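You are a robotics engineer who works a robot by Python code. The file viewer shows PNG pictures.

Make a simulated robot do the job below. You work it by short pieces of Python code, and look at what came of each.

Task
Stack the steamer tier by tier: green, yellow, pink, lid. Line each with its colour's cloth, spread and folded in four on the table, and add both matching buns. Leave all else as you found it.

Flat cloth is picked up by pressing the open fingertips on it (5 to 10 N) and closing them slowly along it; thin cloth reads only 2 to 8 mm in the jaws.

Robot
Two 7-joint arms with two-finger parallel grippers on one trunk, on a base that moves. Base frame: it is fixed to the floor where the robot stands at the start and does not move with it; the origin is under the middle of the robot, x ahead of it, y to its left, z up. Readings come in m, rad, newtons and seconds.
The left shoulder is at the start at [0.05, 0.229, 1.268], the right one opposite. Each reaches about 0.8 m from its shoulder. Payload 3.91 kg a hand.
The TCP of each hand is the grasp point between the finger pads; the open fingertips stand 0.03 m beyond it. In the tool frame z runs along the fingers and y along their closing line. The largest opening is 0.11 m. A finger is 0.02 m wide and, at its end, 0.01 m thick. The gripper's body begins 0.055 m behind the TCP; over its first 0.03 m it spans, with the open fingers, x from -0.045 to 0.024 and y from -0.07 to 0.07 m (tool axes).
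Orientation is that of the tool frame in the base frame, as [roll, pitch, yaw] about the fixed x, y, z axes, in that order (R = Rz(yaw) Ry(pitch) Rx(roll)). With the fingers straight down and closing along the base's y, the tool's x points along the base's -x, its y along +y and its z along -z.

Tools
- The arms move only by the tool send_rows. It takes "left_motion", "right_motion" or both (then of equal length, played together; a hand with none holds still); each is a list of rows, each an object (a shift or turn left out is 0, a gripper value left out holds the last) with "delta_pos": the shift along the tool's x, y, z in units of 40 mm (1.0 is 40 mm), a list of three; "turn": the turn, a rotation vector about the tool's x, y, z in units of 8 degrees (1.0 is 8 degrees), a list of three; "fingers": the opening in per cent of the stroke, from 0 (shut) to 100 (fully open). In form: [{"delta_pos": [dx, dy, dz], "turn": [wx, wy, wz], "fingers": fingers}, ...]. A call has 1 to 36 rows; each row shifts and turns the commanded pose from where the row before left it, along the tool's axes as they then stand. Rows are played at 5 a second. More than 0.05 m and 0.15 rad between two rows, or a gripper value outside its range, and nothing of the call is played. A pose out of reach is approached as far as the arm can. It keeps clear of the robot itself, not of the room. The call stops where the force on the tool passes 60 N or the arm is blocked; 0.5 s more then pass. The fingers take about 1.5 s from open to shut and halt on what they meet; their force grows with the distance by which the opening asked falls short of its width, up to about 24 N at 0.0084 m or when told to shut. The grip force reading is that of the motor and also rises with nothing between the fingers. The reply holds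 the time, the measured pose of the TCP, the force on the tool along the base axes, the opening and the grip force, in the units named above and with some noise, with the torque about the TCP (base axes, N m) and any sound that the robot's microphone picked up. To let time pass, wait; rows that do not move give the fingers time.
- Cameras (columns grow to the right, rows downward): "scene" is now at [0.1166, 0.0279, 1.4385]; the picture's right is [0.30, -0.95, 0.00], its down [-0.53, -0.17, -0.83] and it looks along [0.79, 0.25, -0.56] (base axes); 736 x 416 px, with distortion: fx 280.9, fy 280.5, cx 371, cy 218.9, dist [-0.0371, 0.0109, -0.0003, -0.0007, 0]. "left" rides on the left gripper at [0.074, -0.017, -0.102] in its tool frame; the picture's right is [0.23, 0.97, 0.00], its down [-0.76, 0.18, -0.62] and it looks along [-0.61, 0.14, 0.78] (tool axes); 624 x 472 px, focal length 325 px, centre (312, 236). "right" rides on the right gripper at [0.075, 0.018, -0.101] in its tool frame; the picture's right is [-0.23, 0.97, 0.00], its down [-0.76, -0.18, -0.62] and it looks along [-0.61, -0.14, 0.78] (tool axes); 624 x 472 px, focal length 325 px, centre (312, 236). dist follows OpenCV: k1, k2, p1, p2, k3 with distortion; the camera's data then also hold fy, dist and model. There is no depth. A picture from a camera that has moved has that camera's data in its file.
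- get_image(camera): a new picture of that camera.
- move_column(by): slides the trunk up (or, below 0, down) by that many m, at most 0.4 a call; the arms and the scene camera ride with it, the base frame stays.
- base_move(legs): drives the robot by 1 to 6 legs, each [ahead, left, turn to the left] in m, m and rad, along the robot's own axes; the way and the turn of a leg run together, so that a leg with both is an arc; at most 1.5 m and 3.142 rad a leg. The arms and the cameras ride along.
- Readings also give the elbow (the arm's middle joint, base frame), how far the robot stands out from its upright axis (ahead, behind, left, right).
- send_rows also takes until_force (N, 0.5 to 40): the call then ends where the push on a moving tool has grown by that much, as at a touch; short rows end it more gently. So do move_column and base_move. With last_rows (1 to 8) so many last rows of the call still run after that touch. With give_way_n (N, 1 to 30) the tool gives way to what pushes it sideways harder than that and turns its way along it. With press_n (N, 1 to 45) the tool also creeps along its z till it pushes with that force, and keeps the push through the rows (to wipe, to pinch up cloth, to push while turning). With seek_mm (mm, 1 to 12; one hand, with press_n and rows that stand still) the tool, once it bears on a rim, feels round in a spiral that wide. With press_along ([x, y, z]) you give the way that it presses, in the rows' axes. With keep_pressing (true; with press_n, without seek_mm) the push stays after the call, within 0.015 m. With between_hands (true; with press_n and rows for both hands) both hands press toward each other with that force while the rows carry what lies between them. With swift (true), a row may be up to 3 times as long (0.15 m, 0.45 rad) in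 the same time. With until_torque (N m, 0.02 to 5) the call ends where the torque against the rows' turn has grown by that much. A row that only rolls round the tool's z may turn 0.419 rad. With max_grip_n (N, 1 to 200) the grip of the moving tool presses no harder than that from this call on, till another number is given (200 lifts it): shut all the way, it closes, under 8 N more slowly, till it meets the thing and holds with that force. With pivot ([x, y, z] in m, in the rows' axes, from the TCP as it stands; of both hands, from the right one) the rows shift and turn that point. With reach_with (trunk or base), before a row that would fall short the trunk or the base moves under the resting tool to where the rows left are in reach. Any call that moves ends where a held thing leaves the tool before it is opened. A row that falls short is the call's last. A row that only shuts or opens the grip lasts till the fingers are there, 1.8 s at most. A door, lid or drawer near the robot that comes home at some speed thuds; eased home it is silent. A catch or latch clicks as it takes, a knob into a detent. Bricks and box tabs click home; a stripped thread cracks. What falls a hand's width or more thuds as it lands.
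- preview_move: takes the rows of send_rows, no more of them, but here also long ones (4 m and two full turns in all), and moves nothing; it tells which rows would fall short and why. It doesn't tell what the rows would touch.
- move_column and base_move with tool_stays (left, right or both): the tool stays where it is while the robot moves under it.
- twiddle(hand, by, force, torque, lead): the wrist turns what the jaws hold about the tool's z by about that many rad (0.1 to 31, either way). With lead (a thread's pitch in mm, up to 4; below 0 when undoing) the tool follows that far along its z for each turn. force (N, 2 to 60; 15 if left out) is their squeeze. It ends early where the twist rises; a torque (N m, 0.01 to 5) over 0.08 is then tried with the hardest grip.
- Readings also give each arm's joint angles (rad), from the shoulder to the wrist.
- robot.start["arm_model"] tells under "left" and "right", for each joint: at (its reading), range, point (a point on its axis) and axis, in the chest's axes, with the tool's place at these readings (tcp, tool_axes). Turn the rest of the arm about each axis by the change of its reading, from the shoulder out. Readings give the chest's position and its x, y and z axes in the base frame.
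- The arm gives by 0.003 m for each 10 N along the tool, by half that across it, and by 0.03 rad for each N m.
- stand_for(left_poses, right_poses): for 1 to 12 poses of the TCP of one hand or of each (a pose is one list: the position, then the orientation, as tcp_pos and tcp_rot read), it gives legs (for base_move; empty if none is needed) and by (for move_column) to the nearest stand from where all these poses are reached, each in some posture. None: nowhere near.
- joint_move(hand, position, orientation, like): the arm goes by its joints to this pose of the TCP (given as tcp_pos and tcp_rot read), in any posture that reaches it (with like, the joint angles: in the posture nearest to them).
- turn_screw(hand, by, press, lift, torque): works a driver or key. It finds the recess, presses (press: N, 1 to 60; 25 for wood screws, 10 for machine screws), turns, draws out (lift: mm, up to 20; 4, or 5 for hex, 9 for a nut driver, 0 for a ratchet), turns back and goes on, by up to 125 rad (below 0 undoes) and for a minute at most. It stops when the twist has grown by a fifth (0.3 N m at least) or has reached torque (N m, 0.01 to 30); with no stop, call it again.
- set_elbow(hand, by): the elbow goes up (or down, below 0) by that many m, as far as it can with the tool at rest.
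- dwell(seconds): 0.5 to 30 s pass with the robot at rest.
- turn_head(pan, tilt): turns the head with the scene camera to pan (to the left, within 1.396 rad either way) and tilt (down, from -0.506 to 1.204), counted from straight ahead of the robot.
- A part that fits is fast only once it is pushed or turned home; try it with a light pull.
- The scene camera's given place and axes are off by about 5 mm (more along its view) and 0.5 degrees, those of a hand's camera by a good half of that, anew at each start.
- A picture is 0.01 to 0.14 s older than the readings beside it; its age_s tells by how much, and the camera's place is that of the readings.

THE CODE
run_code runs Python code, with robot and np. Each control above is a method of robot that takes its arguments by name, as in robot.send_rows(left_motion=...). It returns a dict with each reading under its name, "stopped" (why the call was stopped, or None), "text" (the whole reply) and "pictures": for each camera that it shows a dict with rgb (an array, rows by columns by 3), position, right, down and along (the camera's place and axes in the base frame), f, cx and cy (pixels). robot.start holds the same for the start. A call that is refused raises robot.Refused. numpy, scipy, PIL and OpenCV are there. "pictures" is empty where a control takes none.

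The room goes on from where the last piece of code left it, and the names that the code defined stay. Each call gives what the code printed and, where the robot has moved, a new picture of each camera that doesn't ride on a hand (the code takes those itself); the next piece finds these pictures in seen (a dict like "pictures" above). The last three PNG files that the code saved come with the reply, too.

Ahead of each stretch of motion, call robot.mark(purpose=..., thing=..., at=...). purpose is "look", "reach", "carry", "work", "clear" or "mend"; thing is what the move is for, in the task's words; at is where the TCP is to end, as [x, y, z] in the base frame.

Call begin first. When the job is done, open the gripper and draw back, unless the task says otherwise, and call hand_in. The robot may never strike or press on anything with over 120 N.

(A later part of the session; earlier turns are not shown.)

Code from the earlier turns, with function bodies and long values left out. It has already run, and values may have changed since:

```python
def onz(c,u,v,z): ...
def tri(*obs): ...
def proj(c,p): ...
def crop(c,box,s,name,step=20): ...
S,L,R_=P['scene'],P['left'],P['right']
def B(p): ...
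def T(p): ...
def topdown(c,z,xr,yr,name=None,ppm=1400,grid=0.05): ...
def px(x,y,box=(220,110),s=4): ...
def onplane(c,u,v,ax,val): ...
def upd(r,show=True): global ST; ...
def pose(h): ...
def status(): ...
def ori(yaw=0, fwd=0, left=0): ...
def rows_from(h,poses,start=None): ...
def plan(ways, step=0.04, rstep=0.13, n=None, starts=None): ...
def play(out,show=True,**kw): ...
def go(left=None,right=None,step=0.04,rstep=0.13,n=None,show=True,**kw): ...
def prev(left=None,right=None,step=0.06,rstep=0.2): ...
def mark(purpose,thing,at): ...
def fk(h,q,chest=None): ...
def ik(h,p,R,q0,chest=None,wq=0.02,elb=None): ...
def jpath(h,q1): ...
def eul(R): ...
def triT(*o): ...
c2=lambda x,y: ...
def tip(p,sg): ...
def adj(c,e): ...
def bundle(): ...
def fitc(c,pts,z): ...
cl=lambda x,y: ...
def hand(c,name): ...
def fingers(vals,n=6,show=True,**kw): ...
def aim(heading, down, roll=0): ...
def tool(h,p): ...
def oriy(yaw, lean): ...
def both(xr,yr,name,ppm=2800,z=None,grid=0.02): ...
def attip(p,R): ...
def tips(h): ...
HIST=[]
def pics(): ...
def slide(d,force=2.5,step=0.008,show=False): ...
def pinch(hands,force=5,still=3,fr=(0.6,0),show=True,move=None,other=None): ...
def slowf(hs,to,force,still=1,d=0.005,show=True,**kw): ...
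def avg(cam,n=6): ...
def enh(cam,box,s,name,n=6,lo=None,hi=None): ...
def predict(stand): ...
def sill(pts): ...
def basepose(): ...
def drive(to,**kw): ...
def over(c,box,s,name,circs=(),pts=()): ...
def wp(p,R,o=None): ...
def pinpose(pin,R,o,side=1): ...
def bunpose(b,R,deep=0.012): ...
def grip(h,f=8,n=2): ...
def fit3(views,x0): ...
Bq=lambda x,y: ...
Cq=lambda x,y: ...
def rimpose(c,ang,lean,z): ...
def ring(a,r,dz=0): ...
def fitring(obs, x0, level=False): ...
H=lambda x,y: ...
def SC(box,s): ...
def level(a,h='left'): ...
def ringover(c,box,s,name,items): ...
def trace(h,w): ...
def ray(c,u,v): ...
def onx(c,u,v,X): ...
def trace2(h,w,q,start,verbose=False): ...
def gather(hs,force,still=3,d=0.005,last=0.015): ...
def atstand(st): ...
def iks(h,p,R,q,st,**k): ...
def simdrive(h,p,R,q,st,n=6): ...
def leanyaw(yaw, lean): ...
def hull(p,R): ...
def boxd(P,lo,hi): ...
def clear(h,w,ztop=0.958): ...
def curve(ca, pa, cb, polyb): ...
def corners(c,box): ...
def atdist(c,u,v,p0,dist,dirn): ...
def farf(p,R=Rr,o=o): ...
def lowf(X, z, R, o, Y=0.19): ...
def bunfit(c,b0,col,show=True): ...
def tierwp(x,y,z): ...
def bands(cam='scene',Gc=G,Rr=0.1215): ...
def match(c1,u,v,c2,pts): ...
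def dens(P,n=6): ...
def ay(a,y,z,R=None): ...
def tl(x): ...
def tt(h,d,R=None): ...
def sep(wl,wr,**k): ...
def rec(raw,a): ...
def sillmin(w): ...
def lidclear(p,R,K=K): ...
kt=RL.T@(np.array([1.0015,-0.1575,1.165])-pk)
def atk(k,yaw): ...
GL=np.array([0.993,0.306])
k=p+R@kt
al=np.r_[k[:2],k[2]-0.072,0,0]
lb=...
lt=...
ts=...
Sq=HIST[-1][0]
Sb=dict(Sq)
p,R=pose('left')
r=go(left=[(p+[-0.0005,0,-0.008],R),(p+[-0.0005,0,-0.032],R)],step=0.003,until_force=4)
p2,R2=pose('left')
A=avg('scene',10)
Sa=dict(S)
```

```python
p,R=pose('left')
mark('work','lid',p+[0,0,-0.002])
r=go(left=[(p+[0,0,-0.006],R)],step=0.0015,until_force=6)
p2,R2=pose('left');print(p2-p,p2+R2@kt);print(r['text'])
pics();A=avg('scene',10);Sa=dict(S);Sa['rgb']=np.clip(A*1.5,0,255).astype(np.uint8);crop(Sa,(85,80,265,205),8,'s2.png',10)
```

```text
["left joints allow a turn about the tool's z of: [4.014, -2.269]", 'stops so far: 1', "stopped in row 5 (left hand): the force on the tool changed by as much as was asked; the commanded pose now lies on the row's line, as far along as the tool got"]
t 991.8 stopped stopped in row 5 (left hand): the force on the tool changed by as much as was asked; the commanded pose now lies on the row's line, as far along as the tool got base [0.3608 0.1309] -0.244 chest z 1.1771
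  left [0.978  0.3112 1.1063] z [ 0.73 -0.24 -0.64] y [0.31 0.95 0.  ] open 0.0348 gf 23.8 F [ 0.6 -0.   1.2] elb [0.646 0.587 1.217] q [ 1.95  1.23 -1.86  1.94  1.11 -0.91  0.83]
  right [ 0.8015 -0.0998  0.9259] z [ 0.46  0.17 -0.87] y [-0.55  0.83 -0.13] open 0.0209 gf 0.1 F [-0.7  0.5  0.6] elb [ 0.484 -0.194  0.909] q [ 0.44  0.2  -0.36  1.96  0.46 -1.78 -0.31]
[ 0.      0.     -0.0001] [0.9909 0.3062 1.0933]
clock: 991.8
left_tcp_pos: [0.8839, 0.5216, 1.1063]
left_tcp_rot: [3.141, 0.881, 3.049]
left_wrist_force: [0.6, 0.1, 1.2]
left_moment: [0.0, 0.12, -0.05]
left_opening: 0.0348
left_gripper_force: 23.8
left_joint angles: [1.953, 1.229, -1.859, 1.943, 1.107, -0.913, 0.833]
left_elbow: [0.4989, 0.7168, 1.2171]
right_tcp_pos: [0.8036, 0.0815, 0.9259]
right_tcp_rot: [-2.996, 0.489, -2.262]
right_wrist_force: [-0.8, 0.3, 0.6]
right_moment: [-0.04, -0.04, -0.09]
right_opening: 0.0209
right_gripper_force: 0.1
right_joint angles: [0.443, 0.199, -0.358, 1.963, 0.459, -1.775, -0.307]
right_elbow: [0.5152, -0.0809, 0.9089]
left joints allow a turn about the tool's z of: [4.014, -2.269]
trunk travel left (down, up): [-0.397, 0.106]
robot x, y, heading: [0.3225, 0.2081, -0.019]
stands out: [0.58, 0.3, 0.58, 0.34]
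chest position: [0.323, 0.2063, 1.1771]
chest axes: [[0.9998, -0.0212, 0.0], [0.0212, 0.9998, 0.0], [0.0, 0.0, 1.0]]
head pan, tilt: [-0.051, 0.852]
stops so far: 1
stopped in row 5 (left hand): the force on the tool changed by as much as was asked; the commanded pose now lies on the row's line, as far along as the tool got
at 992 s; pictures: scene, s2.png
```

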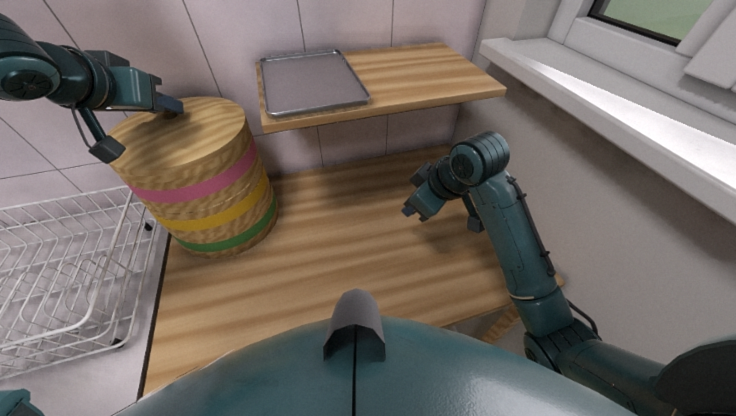

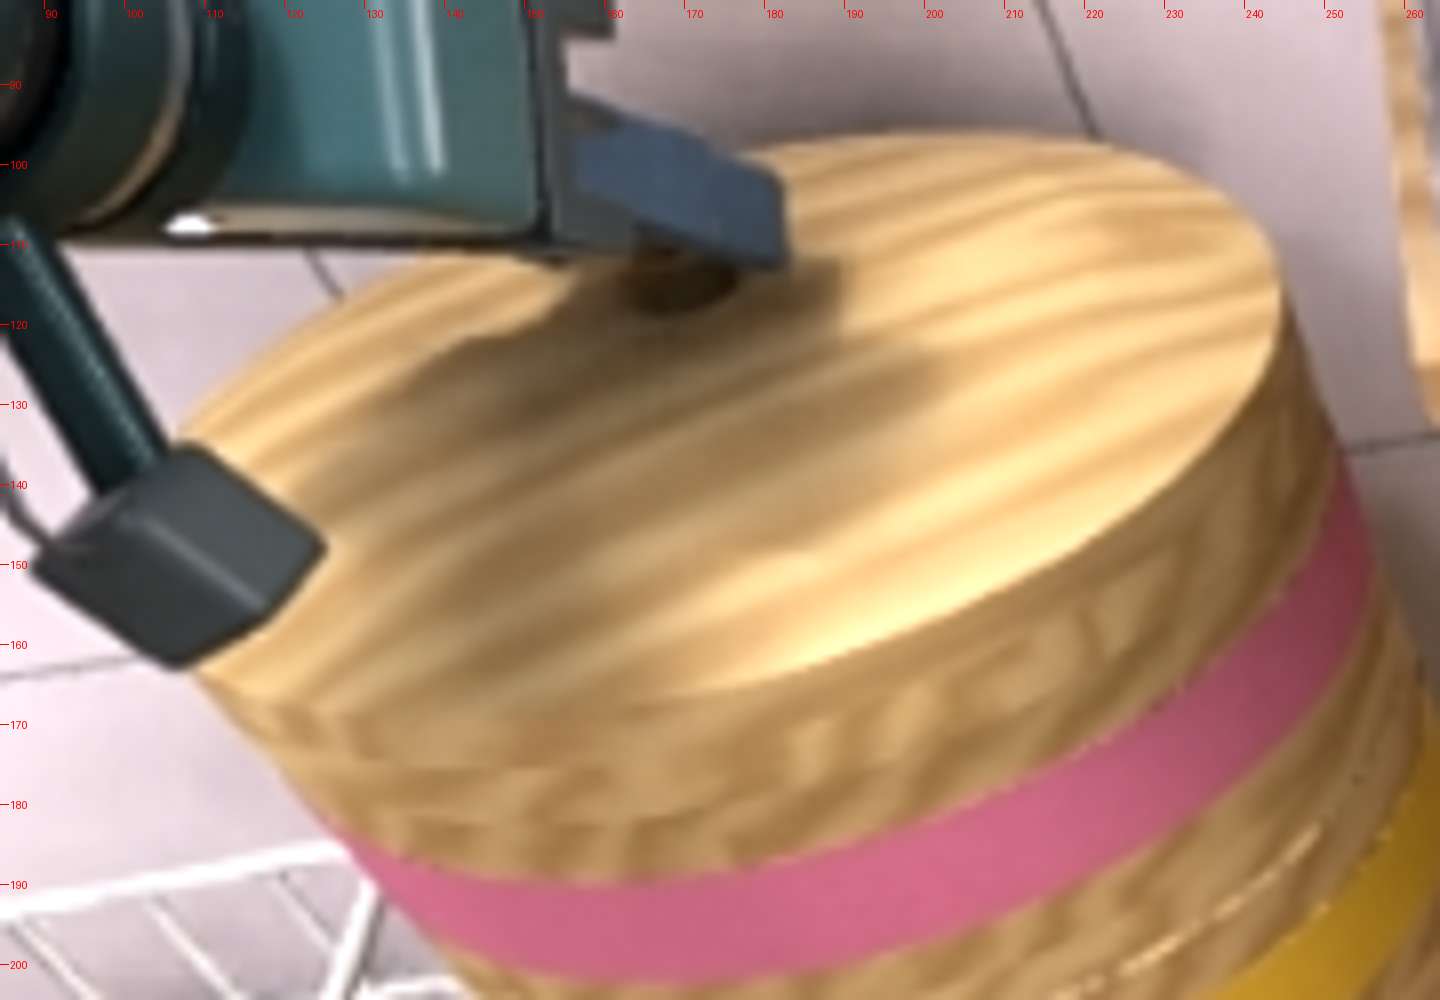

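```python
p,R=pose('left');pr,Rr_=pose('right')
end=np.array([0.82,0.36,1.22])
mark('clear','lid',end)
r=upd(robot.send_rows(left_motion=[{'fingers':62}]),False)
w=[(p-0.05*R[:,2]+[0,0,0.005],R,0.09),(end,oriy(-18,40),0.09)]
trace('left',w);prev(left=w)
r=go(left=w,right=[(pr,Rr_,0.07),(pr,Rr_,0.07)],step=0.03)
pics();bands()
A=avg('scene',10);Sa=dict(S);Sa['rgb']=np.clip(A*1.4,0,255).astype(np.uint8);crop(Sa,(85,70,295,270),5,'s2.png',10);hand(L,'l.png')
```

```text
left sill 0.669 err 0.0 0.0 end q [ 2.32  1.46 -1.61  2.21  1.62 -1.55  0.7 ] elbow [0.579 0.626 1.214] wrist [0.704 0.398 1.366]
every row is in reach
["left joints allow a turn about the tool's z of: [3.665, -2.269]", "right joints allow a turn about the tool's z of: [1.222, -3.316]", 'stops so far: 1']
t 994.7 stopped None base [0.3609 0.1309] -0.244 chest z 1.1772
  left [0.8195 0.3591 1.2211] z [ 0.61 -0.2  -0.77] y [ 0.31  0.95 -0.  ] open 0.0898 gf 0.0 F [ 0.7 -0.3  1.1] elb [0.582 0.625 1.214] q [ 2.26  1.45 -1.54  2.21  1.62 -1.56  0.71]
  right [ 0.8018 -0.0999  0.9258] z [ 0.46  0.17 -0.87] y [-0.55  0.83 -0.13] open 0.07 gf 0.0 F [-0.5  0.3  0.6] elb [ 0.484 -0.194  0.91 ] q [ 0.44  0.2  -0.36  1.96  0.46 -1.78 -0.31]
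green [0.8508, 0.8458, 0.844, 0.8425, 0.8403]
yellow [0.9223, 0.9195, 0.9193, 0.9185, 0.9183]
pink [0.9995, 0.9973, 0.9963, 0.9958, 0.9955]
at 995 s; pictures: scene, bands.png, s2.png, l.png
```

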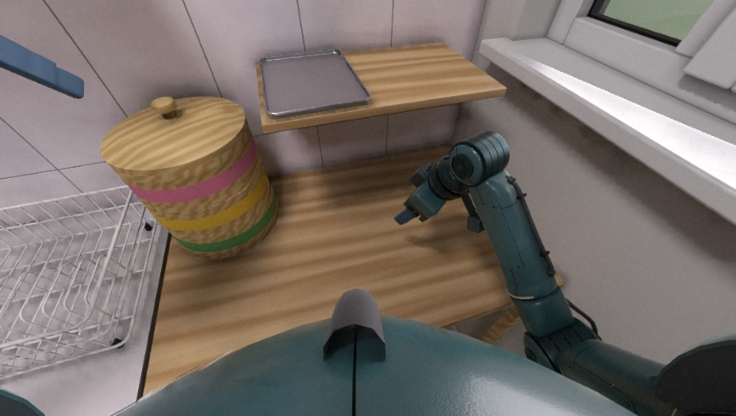

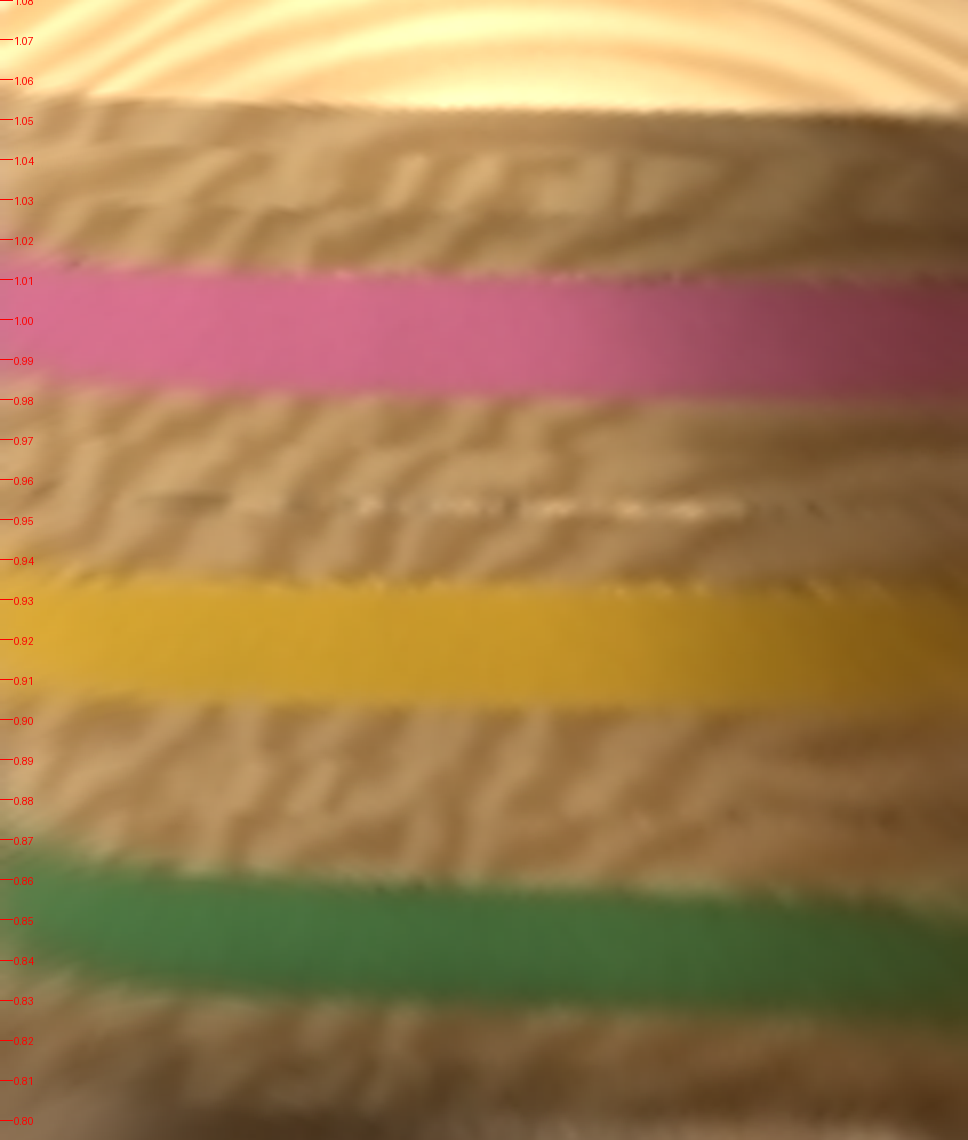

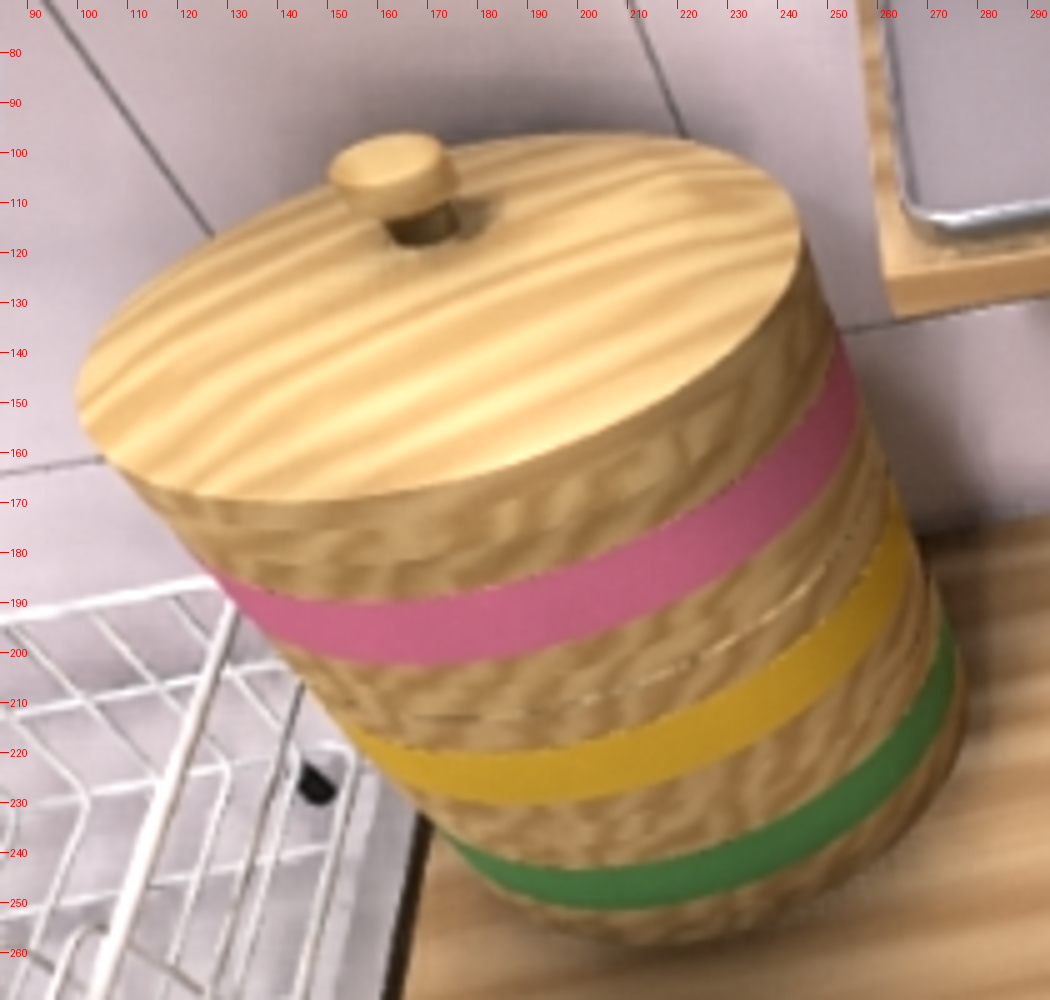

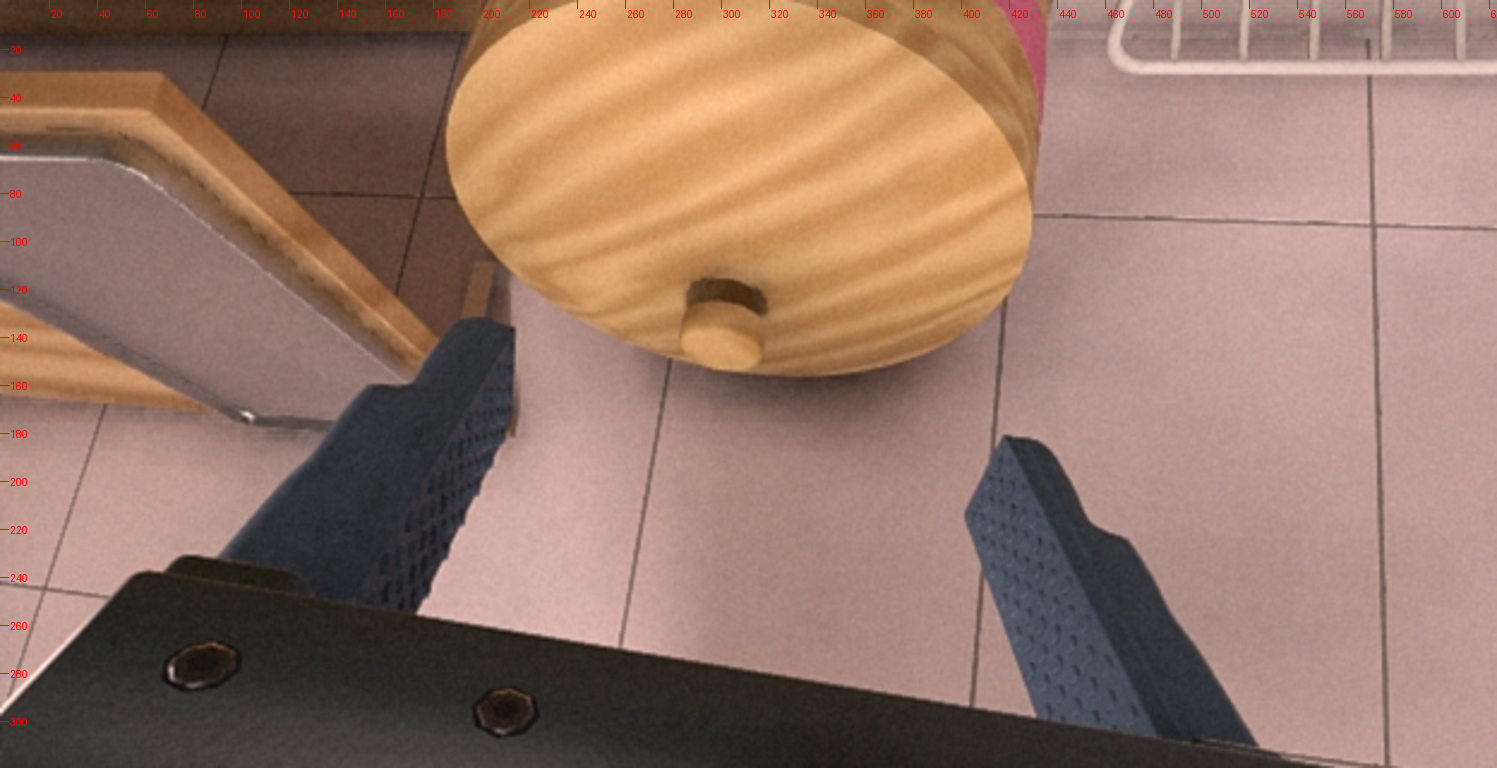

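Request:
hand_in()

```text
Handed in.
```

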